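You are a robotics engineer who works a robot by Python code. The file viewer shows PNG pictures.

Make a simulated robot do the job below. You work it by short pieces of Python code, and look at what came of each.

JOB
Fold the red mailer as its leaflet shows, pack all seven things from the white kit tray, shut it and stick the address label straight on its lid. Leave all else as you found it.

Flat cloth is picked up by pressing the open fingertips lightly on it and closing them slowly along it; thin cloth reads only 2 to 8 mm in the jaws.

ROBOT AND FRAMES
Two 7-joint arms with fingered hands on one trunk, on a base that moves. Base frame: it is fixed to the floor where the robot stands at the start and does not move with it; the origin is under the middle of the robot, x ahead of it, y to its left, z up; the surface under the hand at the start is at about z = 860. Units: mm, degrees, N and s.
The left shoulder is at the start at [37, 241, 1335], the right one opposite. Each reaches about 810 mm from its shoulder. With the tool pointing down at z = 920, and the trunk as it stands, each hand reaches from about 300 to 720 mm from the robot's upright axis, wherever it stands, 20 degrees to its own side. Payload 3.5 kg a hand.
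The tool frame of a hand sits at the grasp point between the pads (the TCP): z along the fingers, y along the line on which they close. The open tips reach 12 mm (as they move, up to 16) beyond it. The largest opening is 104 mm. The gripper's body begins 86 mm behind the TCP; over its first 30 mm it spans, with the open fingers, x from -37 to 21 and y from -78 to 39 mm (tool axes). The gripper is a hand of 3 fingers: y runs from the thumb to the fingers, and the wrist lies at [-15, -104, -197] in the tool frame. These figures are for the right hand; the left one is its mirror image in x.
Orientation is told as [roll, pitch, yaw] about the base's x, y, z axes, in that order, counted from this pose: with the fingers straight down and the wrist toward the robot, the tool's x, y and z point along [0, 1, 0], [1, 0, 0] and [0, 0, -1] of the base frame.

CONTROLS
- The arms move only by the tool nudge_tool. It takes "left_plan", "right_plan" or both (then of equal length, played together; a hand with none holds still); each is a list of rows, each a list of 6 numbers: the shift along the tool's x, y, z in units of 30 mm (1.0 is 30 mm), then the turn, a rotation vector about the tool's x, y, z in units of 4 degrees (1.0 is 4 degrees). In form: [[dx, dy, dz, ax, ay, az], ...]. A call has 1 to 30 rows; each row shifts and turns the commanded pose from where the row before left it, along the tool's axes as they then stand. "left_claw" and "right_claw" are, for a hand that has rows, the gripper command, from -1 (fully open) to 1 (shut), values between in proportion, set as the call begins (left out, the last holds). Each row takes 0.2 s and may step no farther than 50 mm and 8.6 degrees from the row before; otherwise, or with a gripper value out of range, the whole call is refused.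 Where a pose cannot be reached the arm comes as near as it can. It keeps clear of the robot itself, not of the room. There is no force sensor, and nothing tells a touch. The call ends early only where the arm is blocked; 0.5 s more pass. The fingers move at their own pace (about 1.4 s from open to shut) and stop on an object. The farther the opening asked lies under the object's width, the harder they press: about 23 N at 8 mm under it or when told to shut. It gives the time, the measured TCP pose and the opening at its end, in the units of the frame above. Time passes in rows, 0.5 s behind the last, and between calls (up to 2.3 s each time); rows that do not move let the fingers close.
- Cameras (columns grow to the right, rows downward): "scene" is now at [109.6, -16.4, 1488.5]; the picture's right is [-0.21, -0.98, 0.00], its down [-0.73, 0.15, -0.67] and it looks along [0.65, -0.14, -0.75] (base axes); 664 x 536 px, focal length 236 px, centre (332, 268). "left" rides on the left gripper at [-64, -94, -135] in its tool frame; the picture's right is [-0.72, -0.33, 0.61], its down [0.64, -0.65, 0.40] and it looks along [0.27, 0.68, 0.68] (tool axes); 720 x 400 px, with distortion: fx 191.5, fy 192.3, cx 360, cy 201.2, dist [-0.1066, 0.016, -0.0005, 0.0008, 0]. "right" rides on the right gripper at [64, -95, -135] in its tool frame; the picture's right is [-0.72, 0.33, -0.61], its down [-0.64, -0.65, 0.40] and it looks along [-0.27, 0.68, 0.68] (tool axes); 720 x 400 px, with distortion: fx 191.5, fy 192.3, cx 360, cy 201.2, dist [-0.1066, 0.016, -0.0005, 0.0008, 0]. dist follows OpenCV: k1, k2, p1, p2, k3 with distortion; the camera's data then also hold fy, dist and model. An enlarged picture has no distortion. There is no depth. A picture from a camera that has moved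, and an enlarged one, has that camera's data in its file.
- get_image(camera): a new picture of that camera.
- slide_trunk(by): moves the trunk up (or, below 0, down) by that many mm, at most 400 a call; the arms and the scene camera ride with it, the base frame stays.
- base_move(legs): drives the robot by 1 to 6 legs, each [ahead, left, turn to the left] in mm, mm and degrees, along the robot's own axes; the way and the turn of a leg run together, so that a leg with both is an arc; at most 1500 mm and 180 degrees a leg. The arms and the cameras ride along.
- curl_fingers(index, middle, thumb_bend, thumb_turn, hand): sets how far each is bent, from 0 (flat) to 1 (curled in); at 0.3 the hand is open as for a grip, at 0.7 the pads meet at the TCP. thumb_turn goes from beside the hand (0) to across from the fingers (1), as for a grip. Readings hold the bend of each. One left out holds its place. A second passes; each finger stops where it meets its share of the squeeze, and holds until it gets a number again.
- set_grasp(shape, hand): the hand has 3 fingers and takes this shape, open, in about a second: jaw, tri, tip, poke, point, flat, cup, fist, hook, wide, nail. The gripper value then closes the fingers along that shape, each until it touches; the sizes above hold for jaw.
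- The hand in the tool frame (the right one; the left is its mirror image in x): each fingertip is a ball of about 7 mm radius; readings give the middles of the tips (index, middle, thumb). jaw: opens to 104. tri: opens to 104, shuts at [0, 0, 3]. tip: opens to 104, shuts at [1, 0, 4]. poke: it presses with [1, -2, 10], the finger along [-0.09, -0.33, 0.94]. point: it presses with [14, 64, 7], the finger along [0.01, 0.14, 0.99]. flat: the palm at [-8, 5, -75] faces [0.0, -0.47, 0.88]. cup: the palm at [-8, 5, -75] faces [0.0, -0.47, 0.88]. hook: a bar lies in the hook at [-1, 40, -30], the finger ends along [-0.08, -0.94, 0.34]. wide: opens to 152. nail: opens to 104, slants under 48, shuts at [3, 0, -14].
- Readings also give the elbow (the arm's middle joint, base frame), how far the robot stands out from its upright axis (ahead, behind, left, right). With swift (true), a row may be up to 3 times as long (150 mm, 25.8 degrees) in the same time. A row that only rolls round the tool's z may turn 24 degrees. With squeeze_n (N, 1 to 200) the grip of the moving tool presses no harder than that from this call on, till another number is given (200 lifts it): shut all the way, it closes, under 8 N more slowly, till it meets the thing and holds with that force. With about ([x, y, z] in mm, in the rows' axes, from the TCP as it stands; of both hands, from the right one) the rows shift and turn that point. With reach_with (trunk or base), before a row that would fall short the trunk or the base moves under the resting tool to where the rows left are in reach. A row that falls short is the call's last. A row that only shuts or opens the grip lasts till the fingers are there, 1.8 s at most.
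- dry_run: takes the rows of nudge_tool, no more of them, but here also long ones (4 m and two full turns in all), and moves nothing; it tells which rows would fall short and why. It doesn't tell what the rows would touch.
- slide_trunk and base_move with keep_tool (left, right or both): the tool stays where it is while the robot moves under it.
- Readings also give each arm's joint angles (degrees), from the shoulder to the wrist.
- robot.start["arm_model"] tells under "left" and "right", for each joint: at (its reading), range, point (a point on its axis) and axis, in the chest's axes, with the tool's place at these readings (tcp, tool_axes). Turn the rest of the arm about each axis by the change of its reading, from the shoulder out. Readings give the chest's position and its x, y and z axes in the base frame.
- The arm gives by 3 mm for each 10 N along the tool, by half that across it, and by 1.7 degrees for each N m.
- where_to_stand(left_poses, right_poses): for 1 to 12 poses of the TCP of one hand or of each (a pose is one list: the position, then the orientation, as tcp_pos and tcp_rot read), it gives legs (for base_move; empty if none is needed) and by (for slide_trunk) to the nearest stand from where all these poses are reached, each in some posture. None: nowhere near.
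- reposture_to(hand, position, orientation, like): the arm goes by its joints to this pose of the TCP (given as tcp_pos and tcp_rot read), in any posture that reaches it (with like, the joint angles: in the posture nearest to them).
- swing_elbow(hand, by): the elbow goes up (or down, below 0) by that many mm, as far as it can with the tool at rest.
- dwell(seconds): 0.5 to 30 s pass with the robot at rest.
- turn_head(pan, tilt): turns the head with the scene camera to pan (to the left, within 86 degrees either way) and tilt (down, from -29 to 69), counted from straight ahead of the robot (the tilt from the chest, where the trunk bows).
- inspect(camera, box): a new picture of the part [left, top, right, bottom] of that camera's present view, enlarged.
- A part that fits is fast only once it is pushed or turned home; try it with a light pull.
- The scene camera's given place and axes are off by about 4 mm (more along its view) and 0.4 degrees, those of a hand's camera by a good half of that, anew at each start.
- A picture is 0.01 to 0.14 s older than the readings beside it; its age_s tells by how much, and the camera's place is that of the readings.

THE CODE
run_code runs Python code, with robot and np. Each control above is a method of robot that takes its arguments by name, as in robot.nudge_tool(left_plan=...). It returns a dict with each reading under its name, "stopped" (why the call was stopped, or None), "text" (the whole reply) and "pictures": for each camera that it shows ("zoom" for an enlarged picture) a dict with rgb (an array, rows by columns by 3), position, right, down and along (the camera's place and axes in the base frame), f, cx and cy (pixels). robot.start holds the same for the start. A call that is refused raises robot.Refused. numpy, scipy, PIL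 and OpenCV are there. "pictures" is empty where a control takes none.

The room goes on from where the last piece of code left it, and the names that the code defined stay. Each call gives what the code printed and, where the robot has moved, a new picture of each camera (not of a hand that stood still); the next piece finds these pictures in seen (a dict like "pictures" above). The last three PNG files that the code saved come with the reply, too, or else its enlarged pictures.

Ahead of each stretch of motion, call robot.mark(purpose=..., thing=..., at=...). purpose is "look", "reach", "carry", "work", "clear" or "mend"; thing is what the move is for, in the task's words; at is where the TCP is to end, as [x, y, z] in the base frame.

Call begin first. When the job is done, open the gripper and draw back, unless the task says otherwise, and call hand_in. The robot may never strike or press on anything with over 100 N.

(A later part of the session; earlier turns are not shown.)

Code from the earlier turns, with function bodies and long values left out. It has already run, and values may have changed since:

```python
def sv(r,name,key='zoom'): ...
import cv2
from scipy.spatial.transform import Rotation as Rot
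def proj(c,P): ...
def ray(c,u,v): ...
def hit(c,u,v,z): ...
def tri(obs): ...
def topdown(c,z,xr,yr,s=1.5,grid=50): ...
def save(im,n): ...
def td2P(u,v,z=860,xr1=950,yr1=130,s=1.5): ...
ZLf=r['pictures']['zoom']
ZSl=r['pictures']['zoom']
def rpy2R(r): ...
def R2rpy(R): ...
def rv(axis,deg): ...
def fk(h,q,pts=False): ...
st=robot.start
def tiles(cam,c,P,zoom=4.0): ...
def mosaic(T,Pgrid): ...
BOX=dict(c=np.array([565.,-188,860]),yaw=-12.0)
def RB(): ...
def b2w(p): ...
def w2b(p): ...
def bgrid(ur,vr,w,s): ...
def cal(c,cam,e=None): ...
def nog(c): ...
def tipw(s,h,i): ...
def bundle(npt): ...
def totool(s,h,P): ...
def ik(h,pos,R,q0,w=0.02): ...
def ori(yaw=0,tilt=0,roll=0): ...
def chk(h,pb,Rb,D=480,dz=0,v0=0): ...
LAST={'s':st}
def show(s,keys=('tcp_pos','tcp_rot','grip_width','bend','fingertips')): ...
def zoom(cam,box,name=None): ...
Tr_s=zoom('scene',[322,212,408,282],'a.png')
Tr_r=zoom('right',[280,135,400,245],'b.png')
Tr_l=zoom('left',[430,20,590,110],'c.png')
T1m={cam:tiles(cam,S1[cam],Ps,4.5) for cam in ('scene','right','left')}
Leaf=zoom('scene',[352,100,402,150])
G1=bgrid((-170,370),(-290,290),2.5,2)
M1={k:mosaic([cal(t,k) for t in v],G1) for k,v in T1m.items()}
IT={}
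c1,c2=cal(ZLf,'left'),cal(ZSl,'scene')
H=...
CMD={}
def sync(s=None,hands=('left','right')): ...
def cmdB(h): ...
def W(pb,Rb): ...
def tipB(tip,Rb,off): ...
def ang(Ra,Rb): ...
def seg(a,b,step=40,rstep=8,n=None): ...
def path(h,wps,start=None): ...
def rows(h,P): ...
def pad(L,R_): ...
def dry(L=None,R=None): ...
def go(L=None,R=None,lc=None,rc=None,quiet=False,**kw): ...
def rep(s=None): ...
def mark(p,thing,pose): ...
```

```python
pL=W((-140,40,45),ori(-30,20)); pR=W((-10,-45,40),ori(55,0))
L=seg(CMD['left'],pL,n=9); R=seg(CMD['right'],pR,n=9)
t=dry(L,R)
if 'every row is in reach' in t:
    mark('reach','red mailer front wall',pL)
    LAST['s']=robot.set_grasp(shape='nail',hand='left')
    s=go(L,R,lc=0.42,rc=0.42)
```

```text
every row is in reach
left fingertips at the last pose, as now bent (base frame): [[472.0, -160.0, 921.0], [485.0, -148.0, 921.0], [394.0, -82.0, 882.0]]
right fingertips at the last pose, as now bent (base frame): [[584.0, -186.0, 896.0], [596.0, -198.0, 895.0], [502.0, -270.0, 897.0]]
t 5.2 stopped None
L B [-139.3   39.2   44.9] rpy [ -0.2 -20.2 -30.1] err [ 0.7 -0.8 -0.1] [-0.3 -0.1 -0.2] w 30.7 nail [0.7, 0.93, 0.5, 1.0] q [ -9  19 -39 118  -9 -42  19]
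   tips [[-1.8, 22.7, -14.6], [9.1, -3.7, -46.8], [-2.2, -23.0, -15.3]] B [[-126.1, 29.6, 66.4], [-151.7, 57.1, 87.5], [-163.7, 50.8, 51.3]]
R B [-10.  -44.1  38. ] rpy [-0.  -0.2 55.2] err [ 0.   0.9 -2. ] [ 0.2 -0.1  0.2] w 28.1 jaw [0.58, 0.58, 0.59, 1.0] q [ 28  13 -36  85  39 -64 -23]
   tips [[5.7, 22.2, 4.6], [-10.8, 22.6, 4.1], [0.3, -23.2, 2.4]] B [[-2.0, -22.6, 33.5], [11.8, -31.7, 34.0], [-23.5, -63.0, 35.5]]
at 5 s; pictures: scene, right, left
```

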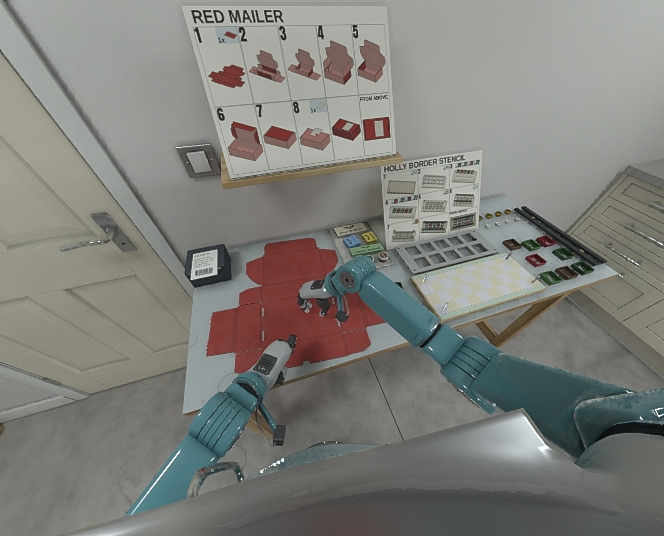

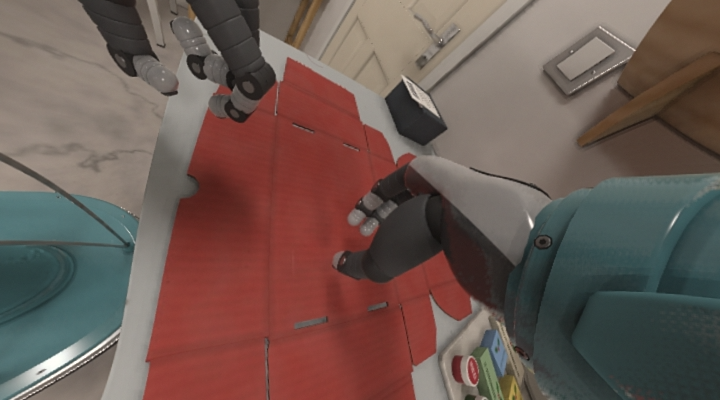

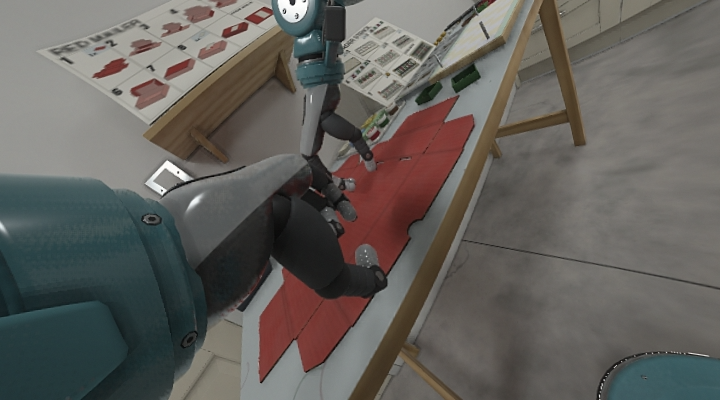

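```python
def vz(cam,P,half=30,name=None,up=True,size=800,c=None):
    "enlarged, upright virtual view of camera cam centred on world point P, half-width in mm"
    c=c or cal(cur(cam),cam); o=np.asarray(c['position']); d=np.asarray(P,float)-o; dist=np.linalg.norm(d); d/=dist
    upv=np.array([0,0,1.]) if abs(d[2])<0.97 else RB()[:,0]
    rgt=np.cross(d,upv); rgt/=np.linalg.norm(rgt); dn=np.cross(d,rgt)
    Wd=size; Hh=int(size*0.75); f=(Wd/2)*dist/half
    X,Y=np.meshgrid((np.arange(Wd)-Wd/2)/f,(np.arange(Hh)-Hh/2)/f)
    Pg=o+dist*(d+X[...,None]*rgt+Y[...,None]*dn)
    raw=cur(cam); uv=proj(c,Pg[::20,::20].reshape(-1,3)); H_,W_=raw['rgb'].shape[:2]
    ok=(uv[:,0]>0)&(uv[:,0]<W_)&(uv[:,1]>0)&(uv[:,1]<H_); ext=np.ptp(uv[ok],axis=0)
    zf=float(np.clip(min(Wd/max(ext[0],1),Hh/max(ext[1],1))*1.2,1.5,6))
    T=[cal(t,cam) for t in tiles(cam,c,Pg[::20,::20].reshape(-1,3),zf)]
    im=mosaic(T,Pg)
    if name: save(im,name)
    return dict(rgb=im,position=o,right=rgt,down=dn,along=d,f=f,cx=Wd/2,cy=Hh/2)
def cur(cam): return robot.get_image(camera=cam)['pictures'][cam]
s=LAST['s']; P=tipw(s,'left',2)
Va=vz('right',P,45,'a.png'); Vb=vz('left',P,30,'b.png')
for V in (Va,Vb): print([proj(V,tipw(s,'left',i)) for i in range(3)],w2b(V['position']))
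```

```text
[array([713.9, 401.6]), array([534.2,   9.7]), array([400., 300.])] [-118.7  -85.2  174.3]
[array([647. , -91.3]), array([ 310.5, -225.1]), array([400., 300.])] [-288.4   50.9  136.9]
at 5 s; pictures: a.png, b.png
```

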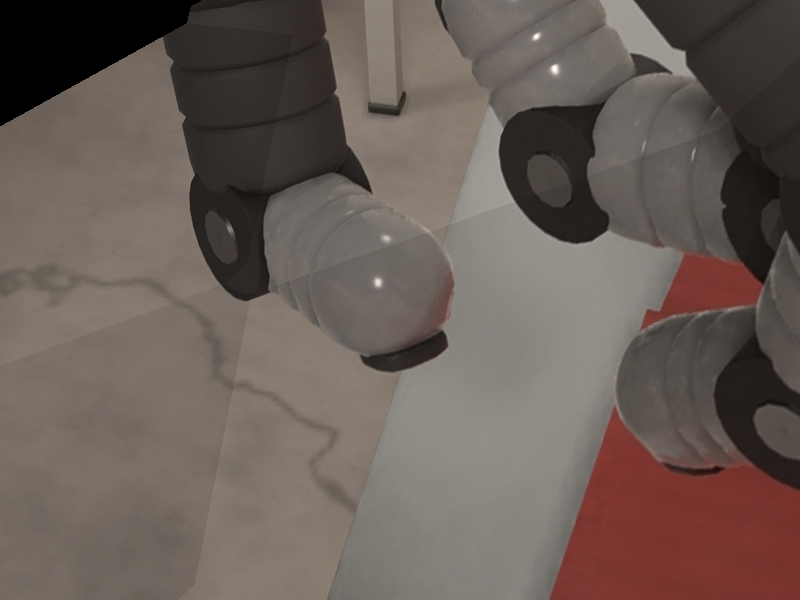

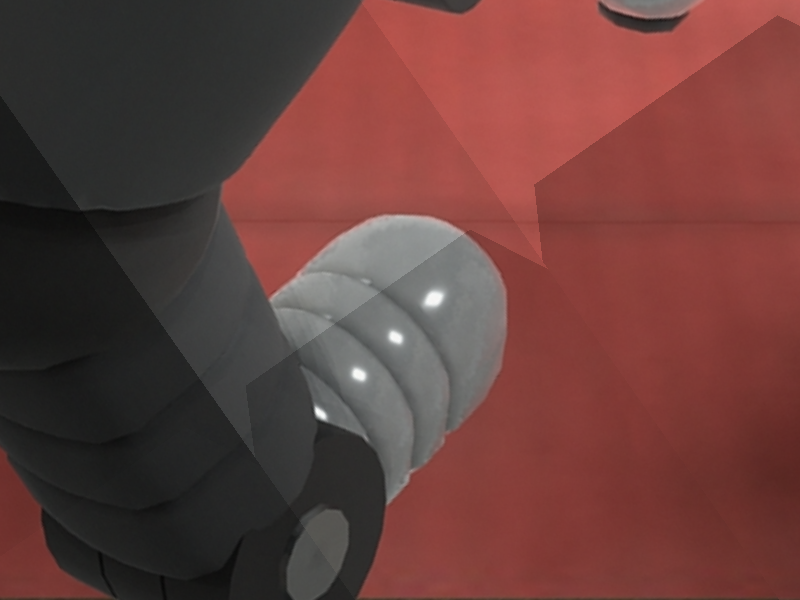

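```python
for name,a,b in [('ball',(383,284),(400,312)),('pin',(222,237),(318,553))]:
    p,e=tri([(Va,*a),(Vb,*b)]); print(name,totool(s,'left',p),w2b(p),e)
# nail tip on the ray of Va, in the thumb's plane
ballp=tri([(Va,383,284),(Vb,400,312)])[0]; Rw=rpy2R(s['left_tcp_rot'])
for nm,uv in [('nail front top',(413,349)),('nail front bottom',(416,366)),('ball bottom',(400,353)),('corner a',(362,360)),('corner b',(447,338))]:
    o,d=ray(Va,*uv)
    for dx in ([0] if 'corner' not in nm else [-6,6]):
        n=Rw[:,0]; t_=((ballp+n*dx-o)@n)/(d@n); print(nm,dx,(o+d*t_-ballp)@Rw)
print('view dir tool',Va['along']@Rw)
```

```text
ball [ -3.1 -24.8 -17. ] [-166.1   51.2   52.3] [0.5, 0.5]
pin [ -9.6 -46.8 -21.5] [-188.5   56.8   49. ] [0.8, 0.8]
nail front top 0 [0.  3.3 7.2]
nail front bottom 0 [0.  3.  9.5]
ball bottom 0 [-0.   0.5  8.4]
corner a -6 [-6.   1.8  5.9]
corner a 6 [  6.  -17.6  17.1]
corner b -6 [-6.  18.8 -1.1]
corner b 6 [6.  1.7 9.2]
view dir tool [ 0.5 -0.8  0.4]
at 5 s; pictures: none, as the robot has not moved
```

```python
def two(a,b,l1,l2,out):
    a=np.array(a,float);b=np.array(b,float);d=np.linalg.norm(b-a);u=(b-a)/d
    d_=min(d,l1+l2-.01); x=(l1*l1-l2*l2+d_*d_)/(2*d_); hh=np.sqrt(max(l1*l1-x*x,0))
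    n=np.array([0,u[2],-u[1]])*out; return a+u*x*d/d_+n*hh
def hand(h,tips):
    m=np.array([1,1,1.]) if h=='right' else np.array([-1,1,1.]); S_=[]
    def add(nm,p,r): S_.append((nm,np.array(p,float),r))
    def link(nm,a,b,r1,r2,n=4):
        for t in np.linspace(0,1,n): add(nm,np.array(a)*(1-t)+np.array(b)*t,r1*(1-t)+r2*t)
    add('wrist',m*[-15,-104,-197],56); add('flange',m*[-15,-74,-157],44)
    link('palm',m*[-8,-40,-122],m*[-4,12,-84],30,22)
    add('cam',m*[66,-101,-141],25); link('bracket',m*[20,-80,-150],m*[55,-98,-145],13,12,3)
    for i,x in ((0,6),(1,-12)):
        M=m*[x,22,-72]; tp=np.array(tips[i]); d=np.linalg.norm(tp-M)
        l2=np.interp(d,[35,60,85],[30,34,37]); P=two(M,tp,48,l2,1); Dp=two(P,tp,21,18,1)
        nm=['index','middle'][i]; link(nm,M,P,11,9.5,5); link(nm,P,Dp,9.5,8.5,3); link(nm+'tip',Dp,tp,8.5,7.3,3)
    M=m*[0,-33,-88]; tp=np.array(tips[2]); P=two(M,tp,71,22.6,-1); 
    link('thumb',M,M*.45+P*.55,21,14,3); link('thumb',M*.45+P*.55,P,13,10,4); link('thumbtip',P,tp,10,8.6,4)
    return S_
def handw(h,pose,tips=None):
    S_=hand(h,tips if tips is not None else LAST['s'][h+'_fingertips'])
    return [n for n,_,_ in S_],np.array([p for _,p,_ in S_])@pose[1].T+pose[0],np.array([r for _,_,r in S_])
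def hh(pl,pr,tl=None,tr=None):
    n1,P1,r1=handw('left',pl,tl); n2,P2,r2=handw('right',pr,tr)
    D=np.linalg.norm(P1[:,None]-P2[None],axis=2)-r1[:,None]-r2[None]; i,j=np.unravel_index(D.argmin(),D.shape); return round(float(D.min()),1),n1[i],n2[j]
def hhp(L,R,tl=None,tr=None):
    L,R=pad(L or [CMD['left']],R or [CMD['right']]); v=[hh(a,b,tl,tr)+(i,) for i,(a,b) in enumerate(zip(L,R))]; return min(v)
def meas(h,s=None):
    s=s or LAST['s']; return np.array(s[h+'_tcp_pos'],float),rpy2R(s[h+'_tcp_rot'])
def overlay(V,hs=('left','right')):
    im=V['rgb'].copy()
    for h in hs:
        _,P,r=handw(h,meas(h))
        for p,rr in zip(P,r):
            z=(p-V['position'])@V['along']
            if z>20:
                u,v=proj(V,p); cv2.circle(im,(int(u),int(v)),int(V['f']*rr/z),(255,255,0),1)
    return im
Va=vz('scene',b2w([-100,0,80]),200,size=1000); save(overlay(Va),'a.png')
Vb=vz('left',b2w([-10,-45,90]),130,size=900); save(overlay(Vb,['right']),'b.png')
Vc=vz('right',b2w([-150,45,70]),80,size=900); save(overlay(Vc,['left']),'c.png')
```

```text
at 5 s; pictures: a.png, b.png, c.png
```

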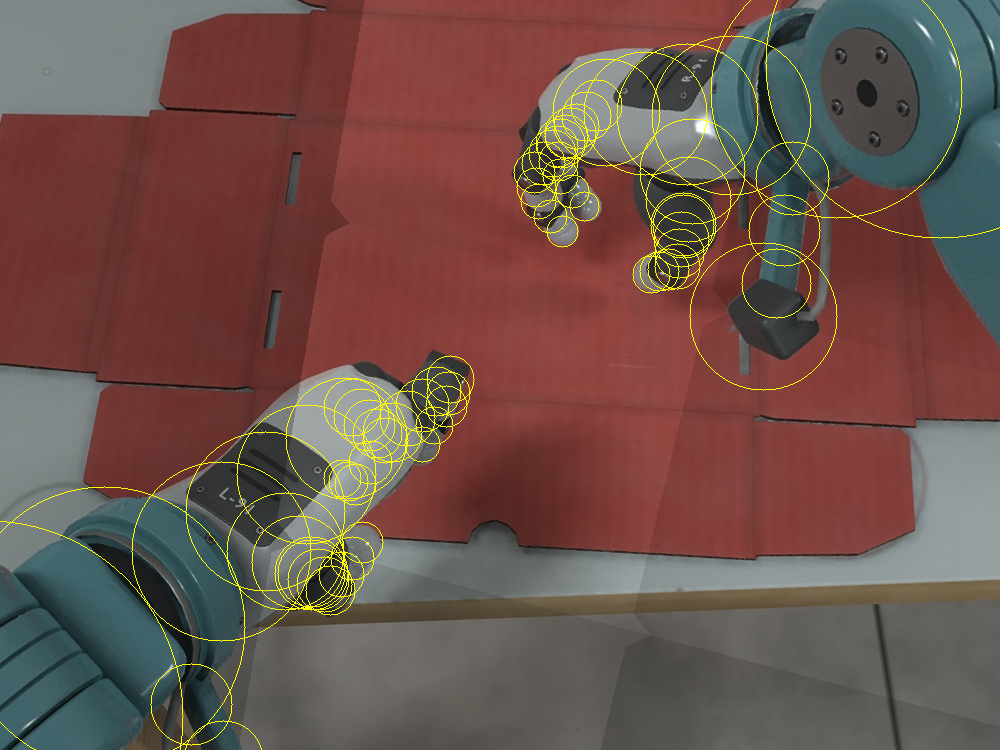

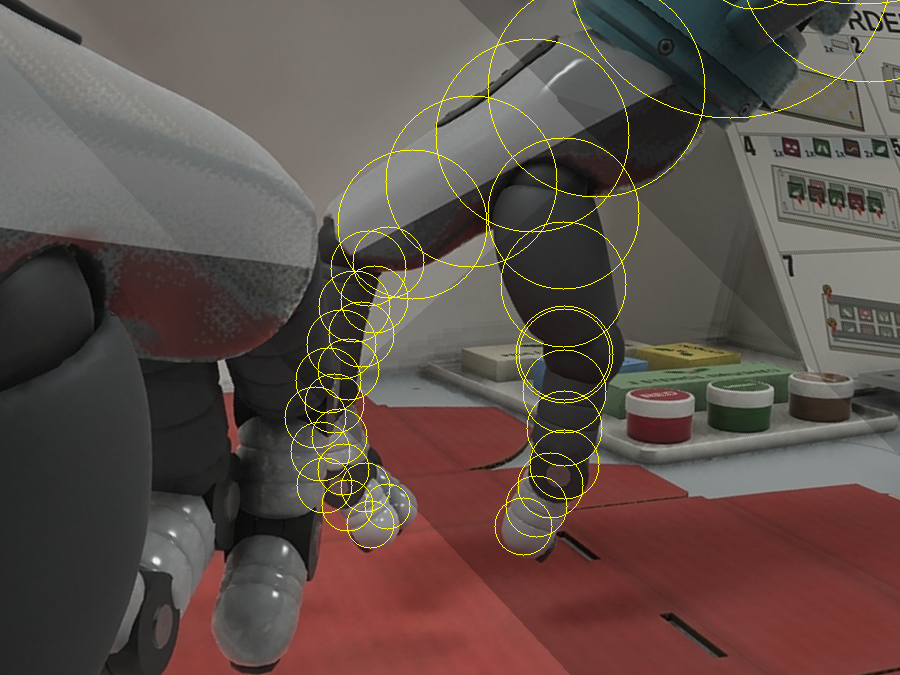

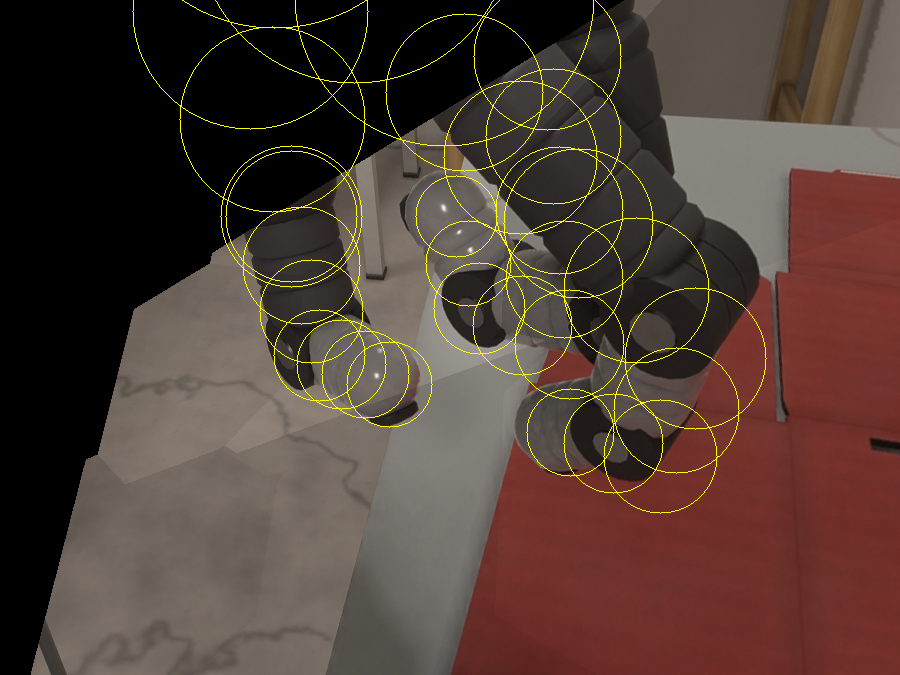

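```python
_hand=hand
def hand(h,tips):
    m=np.array([1,1,1.]) if h=='right' else np.array([-1,1,1.]); S_=[]
    def add(nm,p,r): S_.append((nm,np.array(p,float),r))
    def link(nm,a,b,r1,r2,n=4):
        for t in np.linspace(0,1,n): add(nm,np.array(a)*(1-t)+np.array(b)*t,r1*(1-t)+r2*t)
    add('wrist',m*[-15,-104,-197],56); add('flange',m*[-15,-74,-157],42)
    link('palm',m*[0,-42,-130],m*[2,14,-94],25,18); link('palm',m*[-16,-42,-130],m*[-16,14,-94],25,18)
    add('cam',m*[66,-101,-141],23); link('bracket',m*[20,-80,-150],m*[55,-102,-150],14,14,3)
    for i,x in ((0,8),(1,-13)):
        M=m*[x,21,-78]; tp=np.array(tips[i]); d=np.linalg.norm(tp-M)
        l2=np.interp(d,[35,65,88],[28,33,38]); P=two(M,tp,52,l2,1); Dp=two(P,tp,22,17,1)
        nm=['index','middle'][i]; link(nm,M,P,11,9.5,5); link(nm,P,Dp,9.5,8.5,3); link(nm+'tip',Dp,tp,8.5,7.3,3)
    M=m*[0,-28,-100]; tp=np.array(tips[2]); P=two(M,tp,83,22.6,-1); 
    link('thumb',M,M*.4+P*.6+[0,-3,0],17,14,4); link('thumb',M*.4+P*.6,P,12,10,4); link('thumbtip',P,tp,10,8.6,4)
    return S_
TH=np.array([-2.2,-23.0,-15.3]); RL=ori(-15,5)
pL=tipB((-157,62,9),RL,TH); pL0=tipB((-160,62,20),RL,TH)
pR=W((10,-55,14),ori(65,0)); pR0=W((10,-55,26),ori(65,0))
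L=path('left',[(pL0,15,6),(pL,6)]); R=path('right',[(pR0,10,3),(pR,6)])
print(len(L),len(R),hhp(L,R)); t=dry(L,R)
print(hh(tipB((-45,62,55),RL,TH),pR,tr=[[6,42,6],[-11,42,6],[0,-42,4]]))
if 'every row is in reach' in t:
    mark('reach','red mailer front wall',pL)
    s=go(L,R,rc=-0.3)
    Va=vz('right',tipw(s,'left',2),30,'a.png'); Vb=vz('left',tipw(s,'right',2)*.5+tipw(s,'right',0)*.5,70,'b.png'); Vc=vz('left',tipw(s,'left',2),30,'c.png')
```

```text
6 6 (100.5, 'index', 'index', 0)
every row is in reach
left fingertips at the last pose, as now bent (base frame): [[463.0, -113.0, 871.0], [443.0, -90.0, 902.0], [423.0, -93.0, 868.0]]
right fingertips at the last pose, as now bent (base frame): [[571.0, -223.0, 869.0], [585.0, -233.0, 869.0], [549.0, -263.0, 870.0]]
(41.4, 'index', 'index')
t 6.9 stopped None
L B [-132.6   58.2   -3.6] rpy [  0.1  -5.2 -14.9] err [0.4 0.4 0.6] [ 0.  -0.2  0.1] w 30.7 nail [0.7, 0.93, 0.5, 1.0] q [ -3  12 -41 110 -15 -60  32]
   tips [[-1.8, 22.7, -14.6], [9.1, -3.7, -46.8], [-2.2, -23.0, -15.3]] B [[-112.5, 51.0, 13.0], [-138.0, 69.0, 42.7], [-156.7, 62.3, 9.5]]
R B [ 11.9 -54.   14.5] rpy [ 0.  -0.4 64.9] err [1.9 1.  0.5] [ 0.4 -0.2 -0.1] w 68.5 jaw [0.44, 0.45, 0.44, 0.99] q [ 34  12 -37  71  51 -61 -42]
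   tips [[6.0, 40.7, 4.2], [-10.7, 40.3, 4.2], [0.2, -41.6, 3.6]] B [[23.8, -14.5, 10.6], [38.7, -22.0, 10.6], [-5.9, -91.5, 10.6]]
at 7 s; pictures: scene, right, left, a.png, b.png, c.png
```

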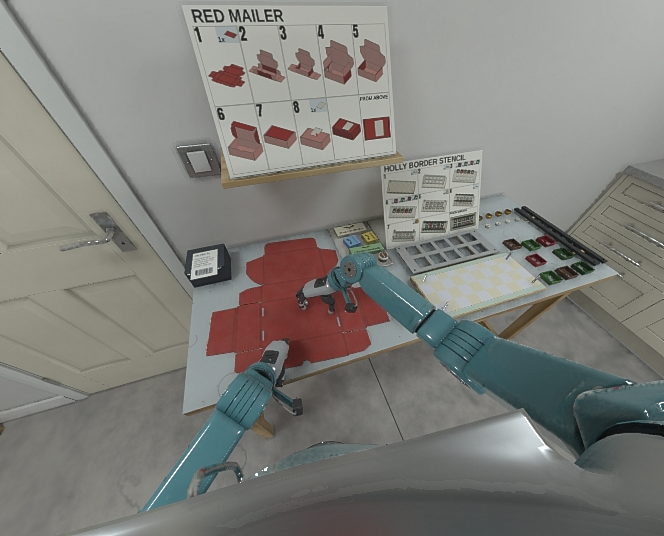

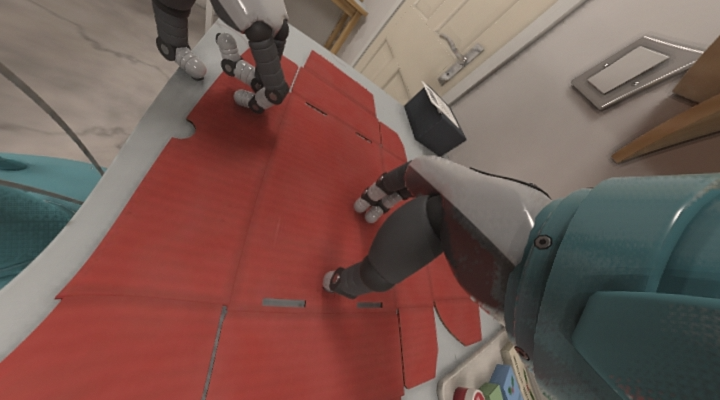

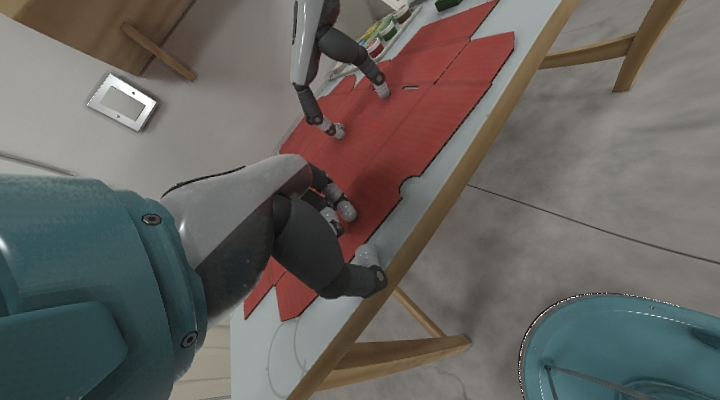

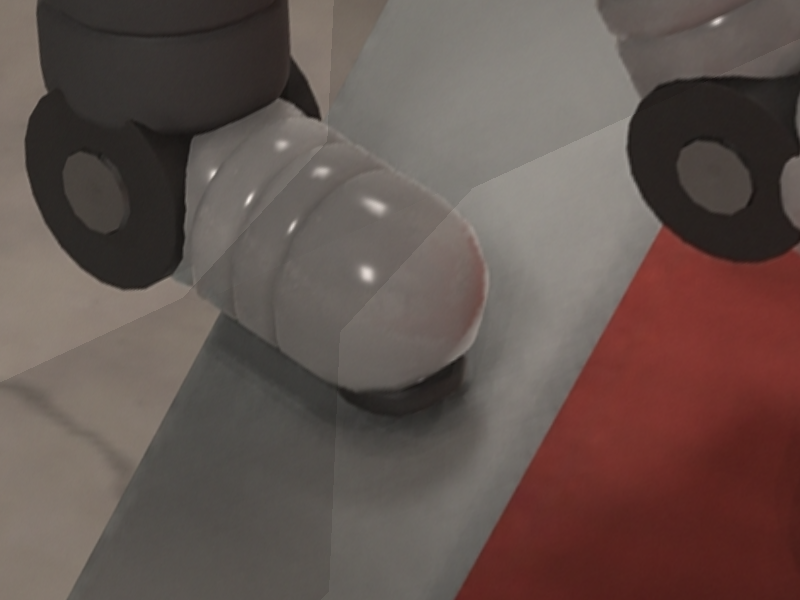

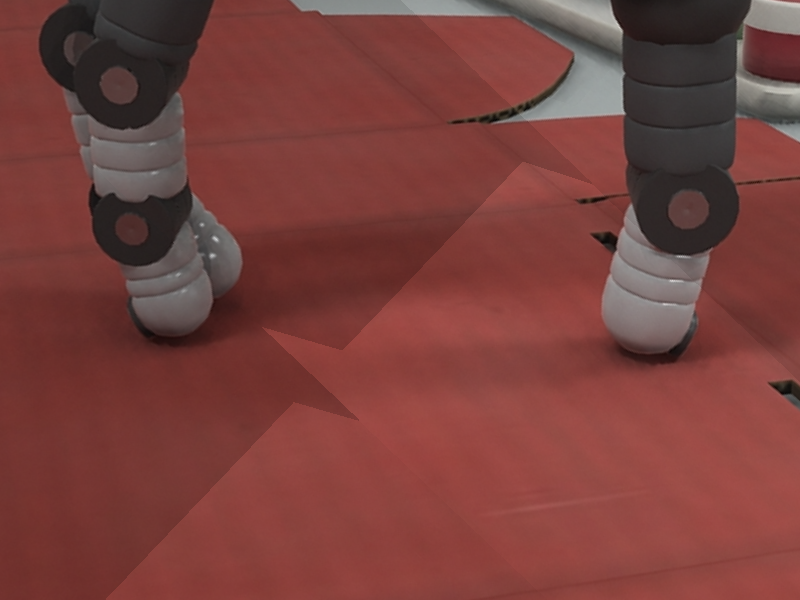

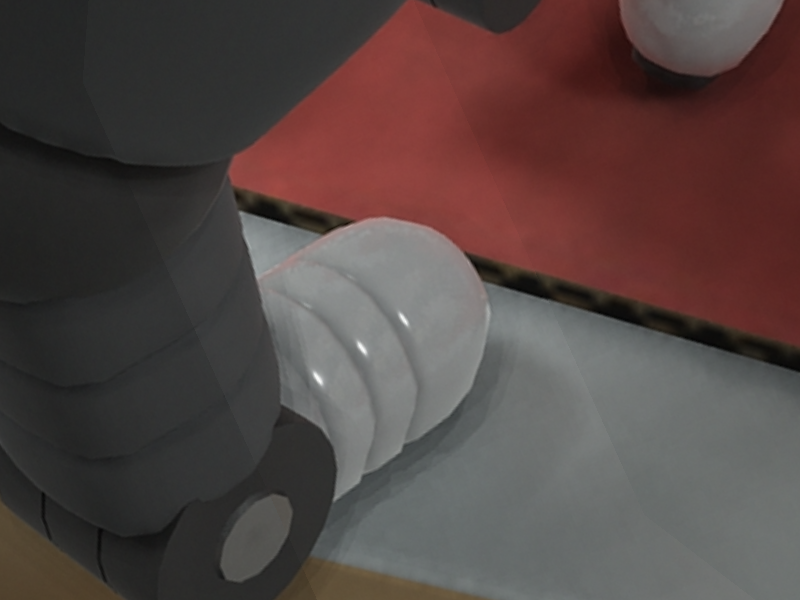

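```python
mark('work','red mailer front wall',tipB((-145,62,7.5),RL,TH))
pR=W((10,-55,10.5),ori(65,0))
L=path('left',[(tipB((-155,62,7.5),RL,TH),3),(tipB((-145.5,62,7.5),RL,TH),2.5)]); R=path('right',[(pR,4)])
s=go(L,R)
Va=vz('right',tipw(s,'left',2),30,'a.png'); Vc=vz('left',tipw(s,'left',2),30,'c.png')
```

```text
t 8.4 stopped None
L B [-122.7   58.2   -4.8] rpy [  0.1  -5.1 -14.8] err [-1.2  0.3  0.9] [ 0.1 -0.1  0.2] w 30.3 nail [0.7, 0.93, 0.5, 1.0] q [ -1  12 -40 108 -14 -60  31]
   tips [[-1.8, 22.7, -14.6], [9.1, -3.7, -46.8], [-2.1, -24.0, -15.2]] B [[-102.6, 51.0, 11.8], [-128.0, 68.9, 41.5], [-147.7, 62.6, 8.2]]
R B [ 11.6 -54.2  14.7] rpy [-0.3 -0.5 64.9] err [1.6 0.8 4.2] [ 0.3 -0.5 -0.1] w 69.6 jaw [0.44, 0.44, 0.43, 0.99] q [ 34  12 -37  70  51 -61 -42]
   tips [[6.0, 40.7, 4.2], [-11.8, 40.7, 4.4], [0.2, -41.6, 3.6]] B [[23.5, -14.8, 10.8], [39.6, -22.4, 10.7], [-6.2, -91.8, 10.7]]
at 8 s; pictures: scene, left, a.png, c.png
```

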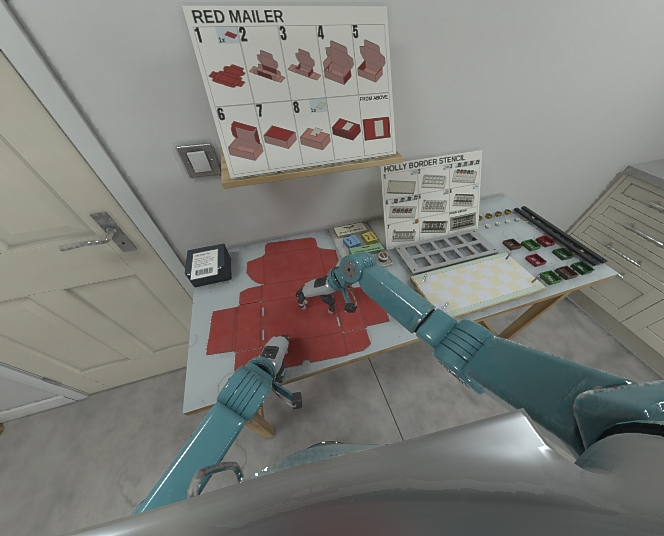

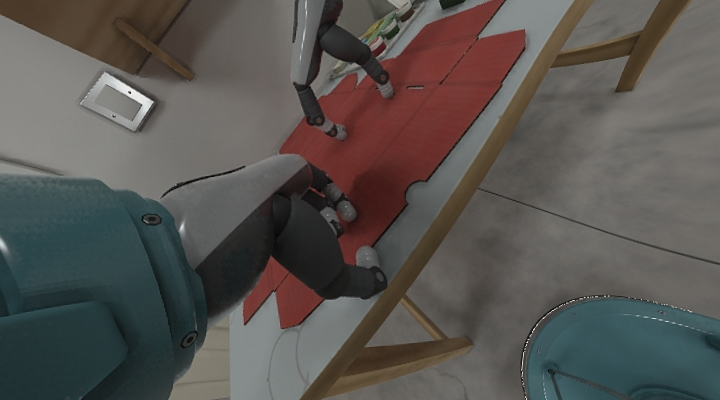

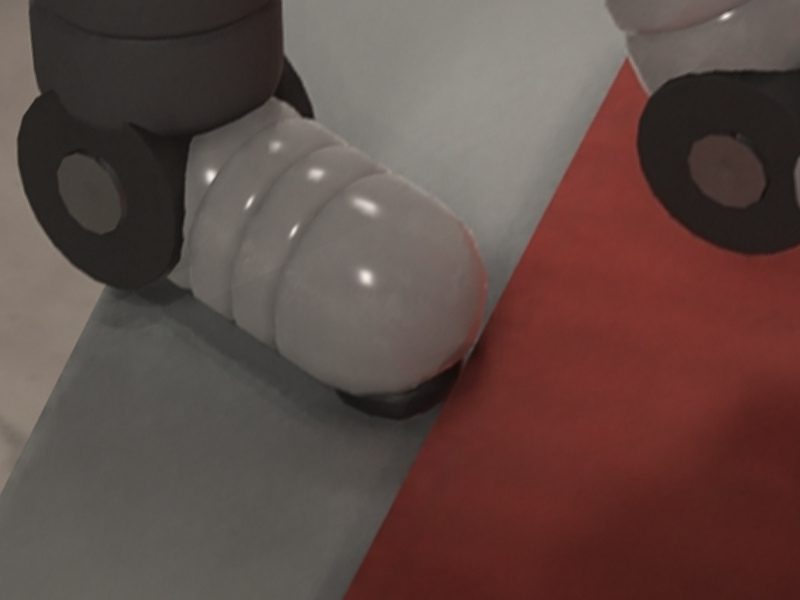

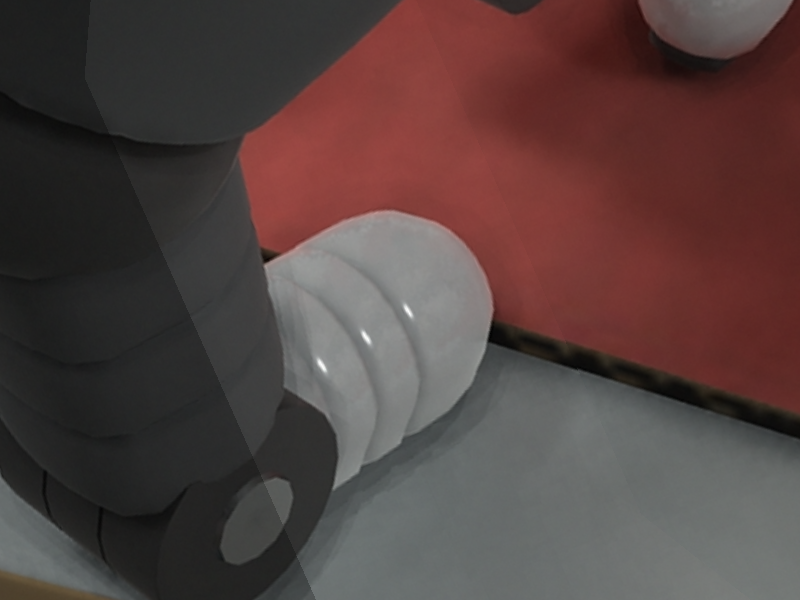

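```python
def fw(th,rad=69,off=(-2.7,6),v=62):
    a=np.radians(th); return np.array([-73.75-rad*np.cos(a)+off[0],v,1.5+rad*np.sin(a)+off[1]])
L=[tipB(fw(t,68.5),RL,TH) for t in (2,5,9,14,20)]
s=go(L)
Va=vz('right',tipw(s,'left',2),40,'a.png'); Vc=vz('left',tipw(s,'left',2),40,'c.png')
```

```text
t 9.9 stopped None
L B [-115.4   59.2   17.8] rpy [  0.   -5.1 -14.8] err [1.5 1.3 0.1] [-0.  -0.1  0.2] w 30.2 nail [0.7, 0.93, 0.5, 1.0] q [  0  12 -40 112 -12 -64  30]
   tips [[-1.8, 22.7, -14.6], [9.1, -3.7, -46.8], [-1.0, -22.2, -14.9]] B [[-95.2, 52.0, 34.4], [-120.6, 70.0, 64.1], [-138.3, 64.2, 30.7]]
R B [ 11.5 -53.   15.1] rpy [-0.2 -0.1 64.8] err [1.5 2.  4.6] [ 0.  -0.2 -0.2] w 68.4 jaw [0.45, 0.45, 0.43, 0.99] q [ 35  12 -37  70  50 -62 -42]
   tips [[5.6, 38.7, 4.3], [-11.6, 40.1, 3.8], [0.4, -39.7, 4.1]] B [[23.0, -15.6, 10.8], [39.1, -21.7, 11.4], [-5.7, -88.8, 10.9]]
at 10 s; pictures: scene, left, a.png, c.png
```

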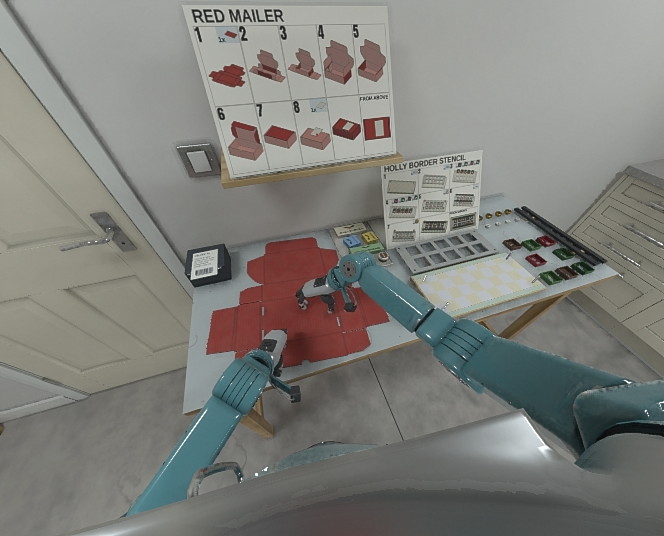

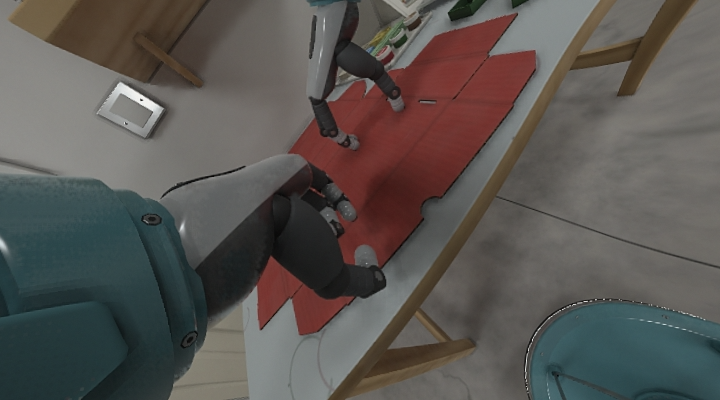

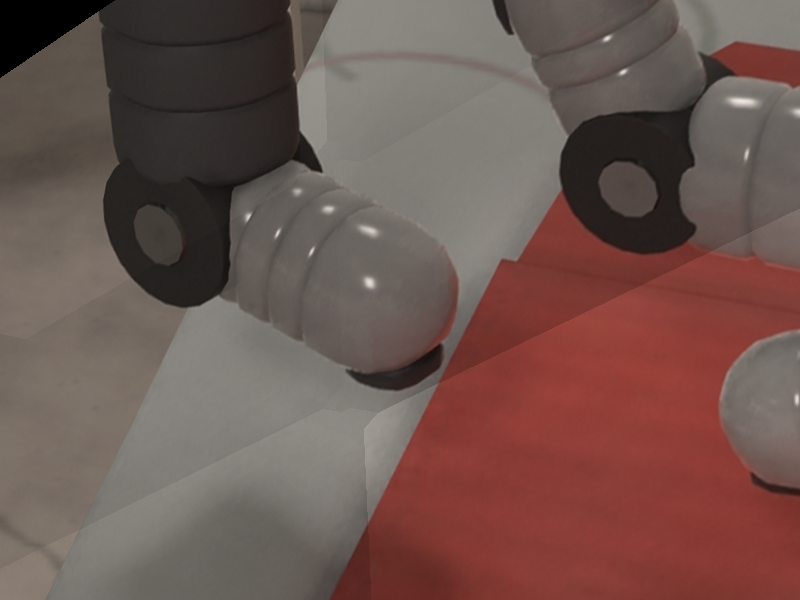

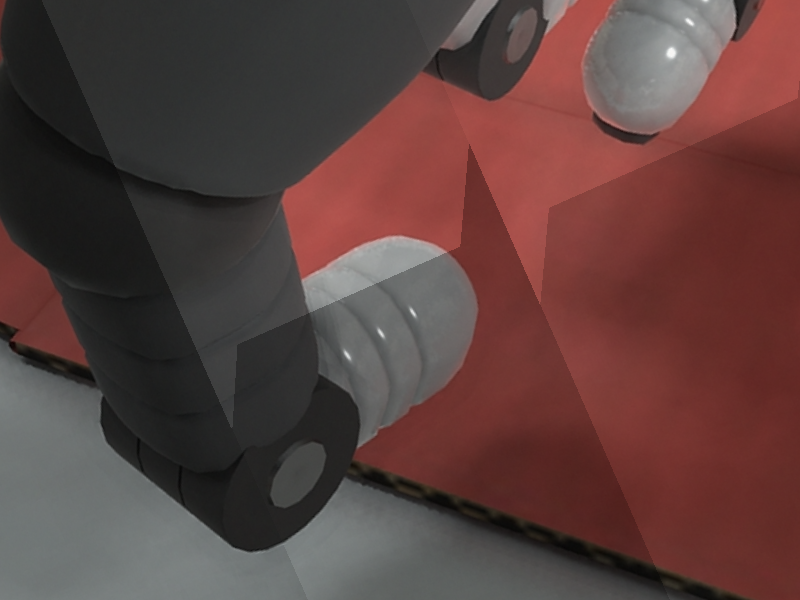

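```python
def bmap(cam,ur=(-170,370),vr=(-290,290),w=3,s=2,name=None,zf=4.5,outline=None):
    G=bgrid(ur,vr,w,s); c=cal(cur(cam),cam); T=[cal(t,cam) for t in tiles(cam,c,G[::20,::20].reshape(-1,3),zf)]
    im=mosaic(T,G)
    for u in range(int(np.ceil(ur[0]/50)*50),ur[1],50):
        cv2.putText(im,str(u),(2,int((ur[1]-u)*s)+4),0,0.4,(255,255,0),1)
        for v in range(int(np.ceil(vr[0]/50)*50),vr[1],50): cv2.circle(im,(int((vr[1]-v)*s),int((ur[1]-u)*s)),1,(255,255,0),-1)
    for v in range(int(np.ceil(vr[0]/50)*50),vr[1],50): cv2.putText(im,str(v),(int((vr[1]-v)*s)-12,12),0,0.4,(255,255,0),1)
    def px(u,v): return (int(round((vr[1]-v)*s)),int(round((ur[1]-u)*s)))
    for u in (39.3,-39.3):
        for v in (109.3,-109.3): cv2.rectangle(im,px(u+15,v+2.3),px(u-15,v-2.3),(0,255,255),1)
    if outline:
        for a,b in outline: cv2.line(im,px(*a),px(*b),(0,255,255),1)
    if name: save(im,name)
    return im
ol=[((-142.5,112.5),(-142.5,-112.5)),((-73.75,112.5),(-73.75,-112.5))]
bmap('left',(-170,60),(-200,130),3,3,'a.png',outline=ol); bmap('right',(-170,60),(-200,130),3,3,'b.png',outline=ol)
V=vz('left',b2w([-143,0,3]),25,'c.png')
```

```text
at 10 s; pictures: a.png, b.png, c.png
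```

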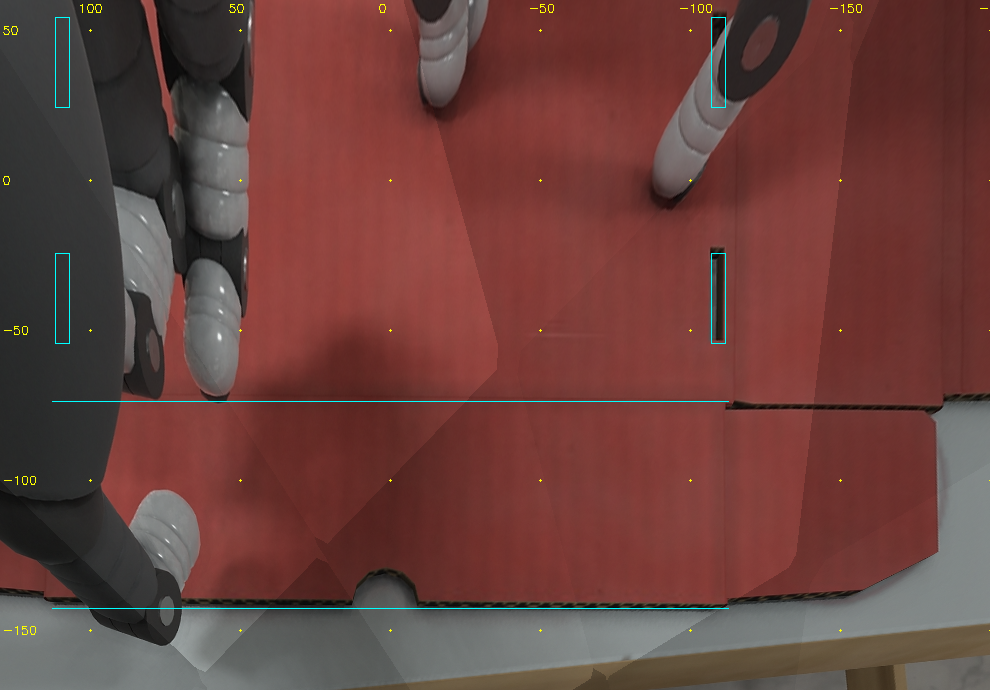

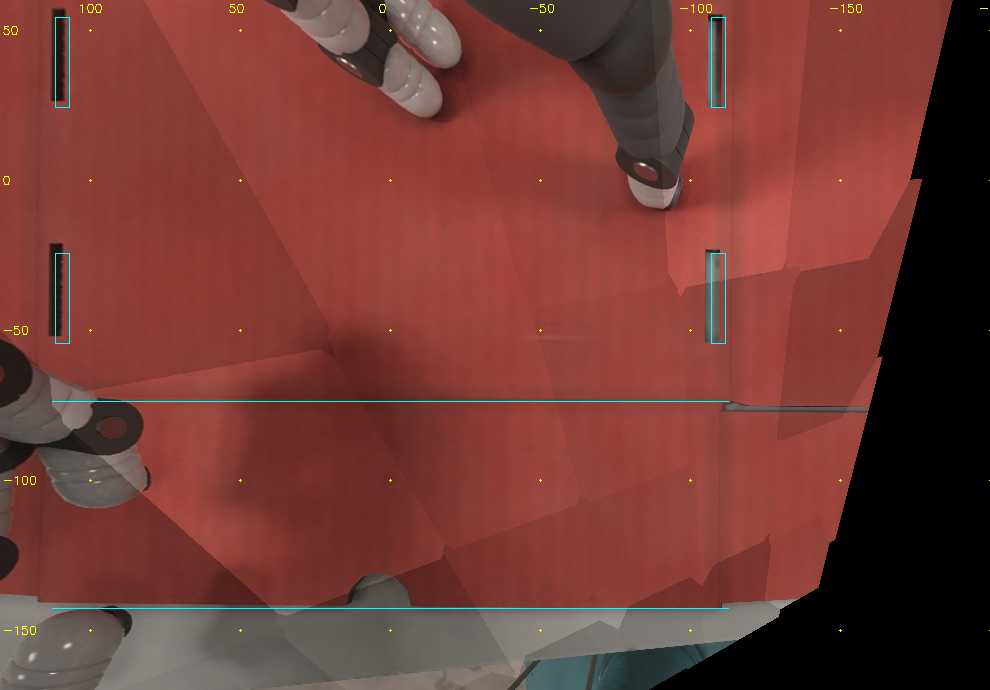

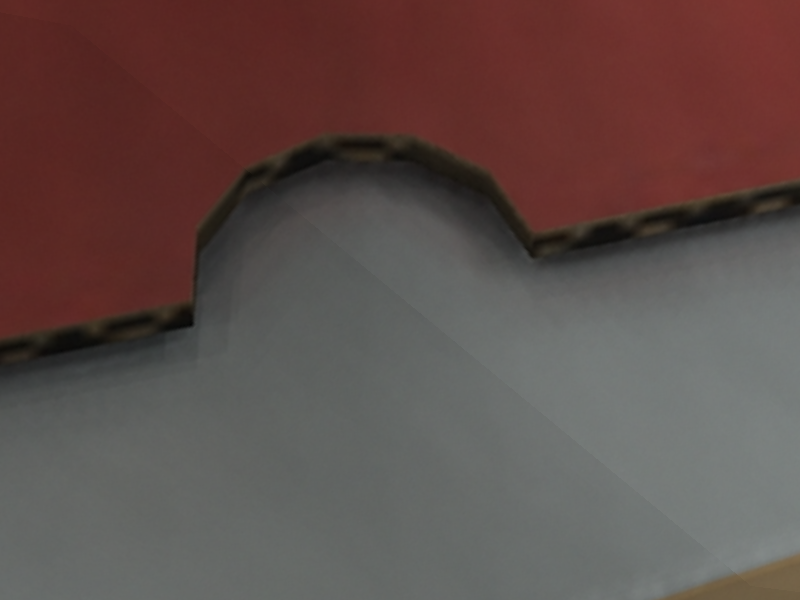

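```python
EDGE=dict(p=b2w([-169,0,0]),yaw=-6.15)
BOX['c']=b2w([1.3,1.0,0]); BOX['yaw']=-12.5
RT=rv([0,0,1],EDGE['yaw'])
def w2t(p): return (np.asarray(p,float)-EDGE['p'])@RT
def t2w(p): return np.asarray(p,float)@RT.T+EDGE['p']
print('centre in table frame',w2t(BOX['c']))
hp,hR=cmdB('right'); hp=hp+[0,0,1.0]
B0=dict(BOX); B1=dict(c=t2w([109.5,w2t(BOX['c'])[1]+30,0]),yaw=EDGE['yaw'])
R=[]
for t in np.linspace(0,1,9)[1:]:
    e=t*t*(3-2*t)*.5+t*.5
    BOX.update(c=B0['c']*(1-e)+B1['c']*e,yaw=B0['yaw']*(1-e)+B1['yaw']*e); R.append(W(hp,hR))
BOX.update(B1)
RL=ori(-42,33)
p1=tipB((-160,85,28),ori(-35,25),TH); p2=tipB((-160,85,-8),RL,TH)
L=seg(CMD['left'],p1,n=5)+seg(p1,p2,n=3)
print(hhp(L,R)); t=dry(L,R)
def fw(th,rad=63,v=85,nrm=10):
    a=np.radians(th); return np.array([-73.75-rad*np.cos(a)-nrm*np.sin(a),v,1.5+rad*np.sin(a)-nrm*np.cos(a)])
print([ (fw(t)).round(0) for t in (0,30,60,90,115)])
if 'every row is in reach' in t:
    mark('work','red mailer',R[-1])
    s=go(L,R,lc=0.27)
    bmap('scene',name='a.png'); V=vz('left',tipw(s,'left',2),60,'b.png')
else: BOX.update(B0)
```

```text
centre in table frame [169.5 -16.4   0. ]
(106.1, 'index', 'index', 0)
every row is in reach
left fingertips at the last pose, as now bent (base frame): [[385.0, -76.0, 875.0], [367.0, -39.0, 888.0], [360.0, -47.0, 851.0]]
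right fingertips at the last pose, as now bent (base frame): [[527.0, -171.0, 866.0], [542.0, -179.0, 866.0], [492.0, -242.0, 866.0]]
[array([-137.,   85.,   -8.]), array([-133.,   85.,   24.]), array([-114.,   85.,   51.]), array([-84.,  85.,  64.]), array([-56.,  85.,  63.])]
t 11.9 stopped None
L B [-137.3   69.3   -8. ] rpy [  0.  -33.1 -41.9] err [0.7 1.1 0.3] [-0.1 -0.1  0.1] w 37.9 nail [0.65, 0.93, 0.45, 1.0] q [-26  25 -31 108 -32  -1  37]
   tips [[-1.7, 25.5, -13.2], [9.1, -3.7, -46.8], [-1.4, -27.1, -15.1]] B [[-127.9, 58.6, 17.0], [-152.5, 95.2, 29.2], [-161.3, 88.9, -10.1]]
R B [ 11.9 -57.1  14.6] rpy [-0.2 -0.3 65.2] err [ 2.7 -1.2  3.1] [ 0.2 -0.3 -0.3] w 64.8 jaw [0.44, 0.45, 0.46, 1.0] q [ 28  14 -40  82  49 -64 -39]
   tips [[6.0, 40.9, 4.2], [-10.5, 40.3, 2.6], [-1.1, -41.6, 2.0]] B [[23.6, -17.4, 10.6], [38.3, -24.9, 12.2], [-4.5, -95.3, 12.4]]
at 12 s; pictures: scene, right, left, a.png, b.png
```

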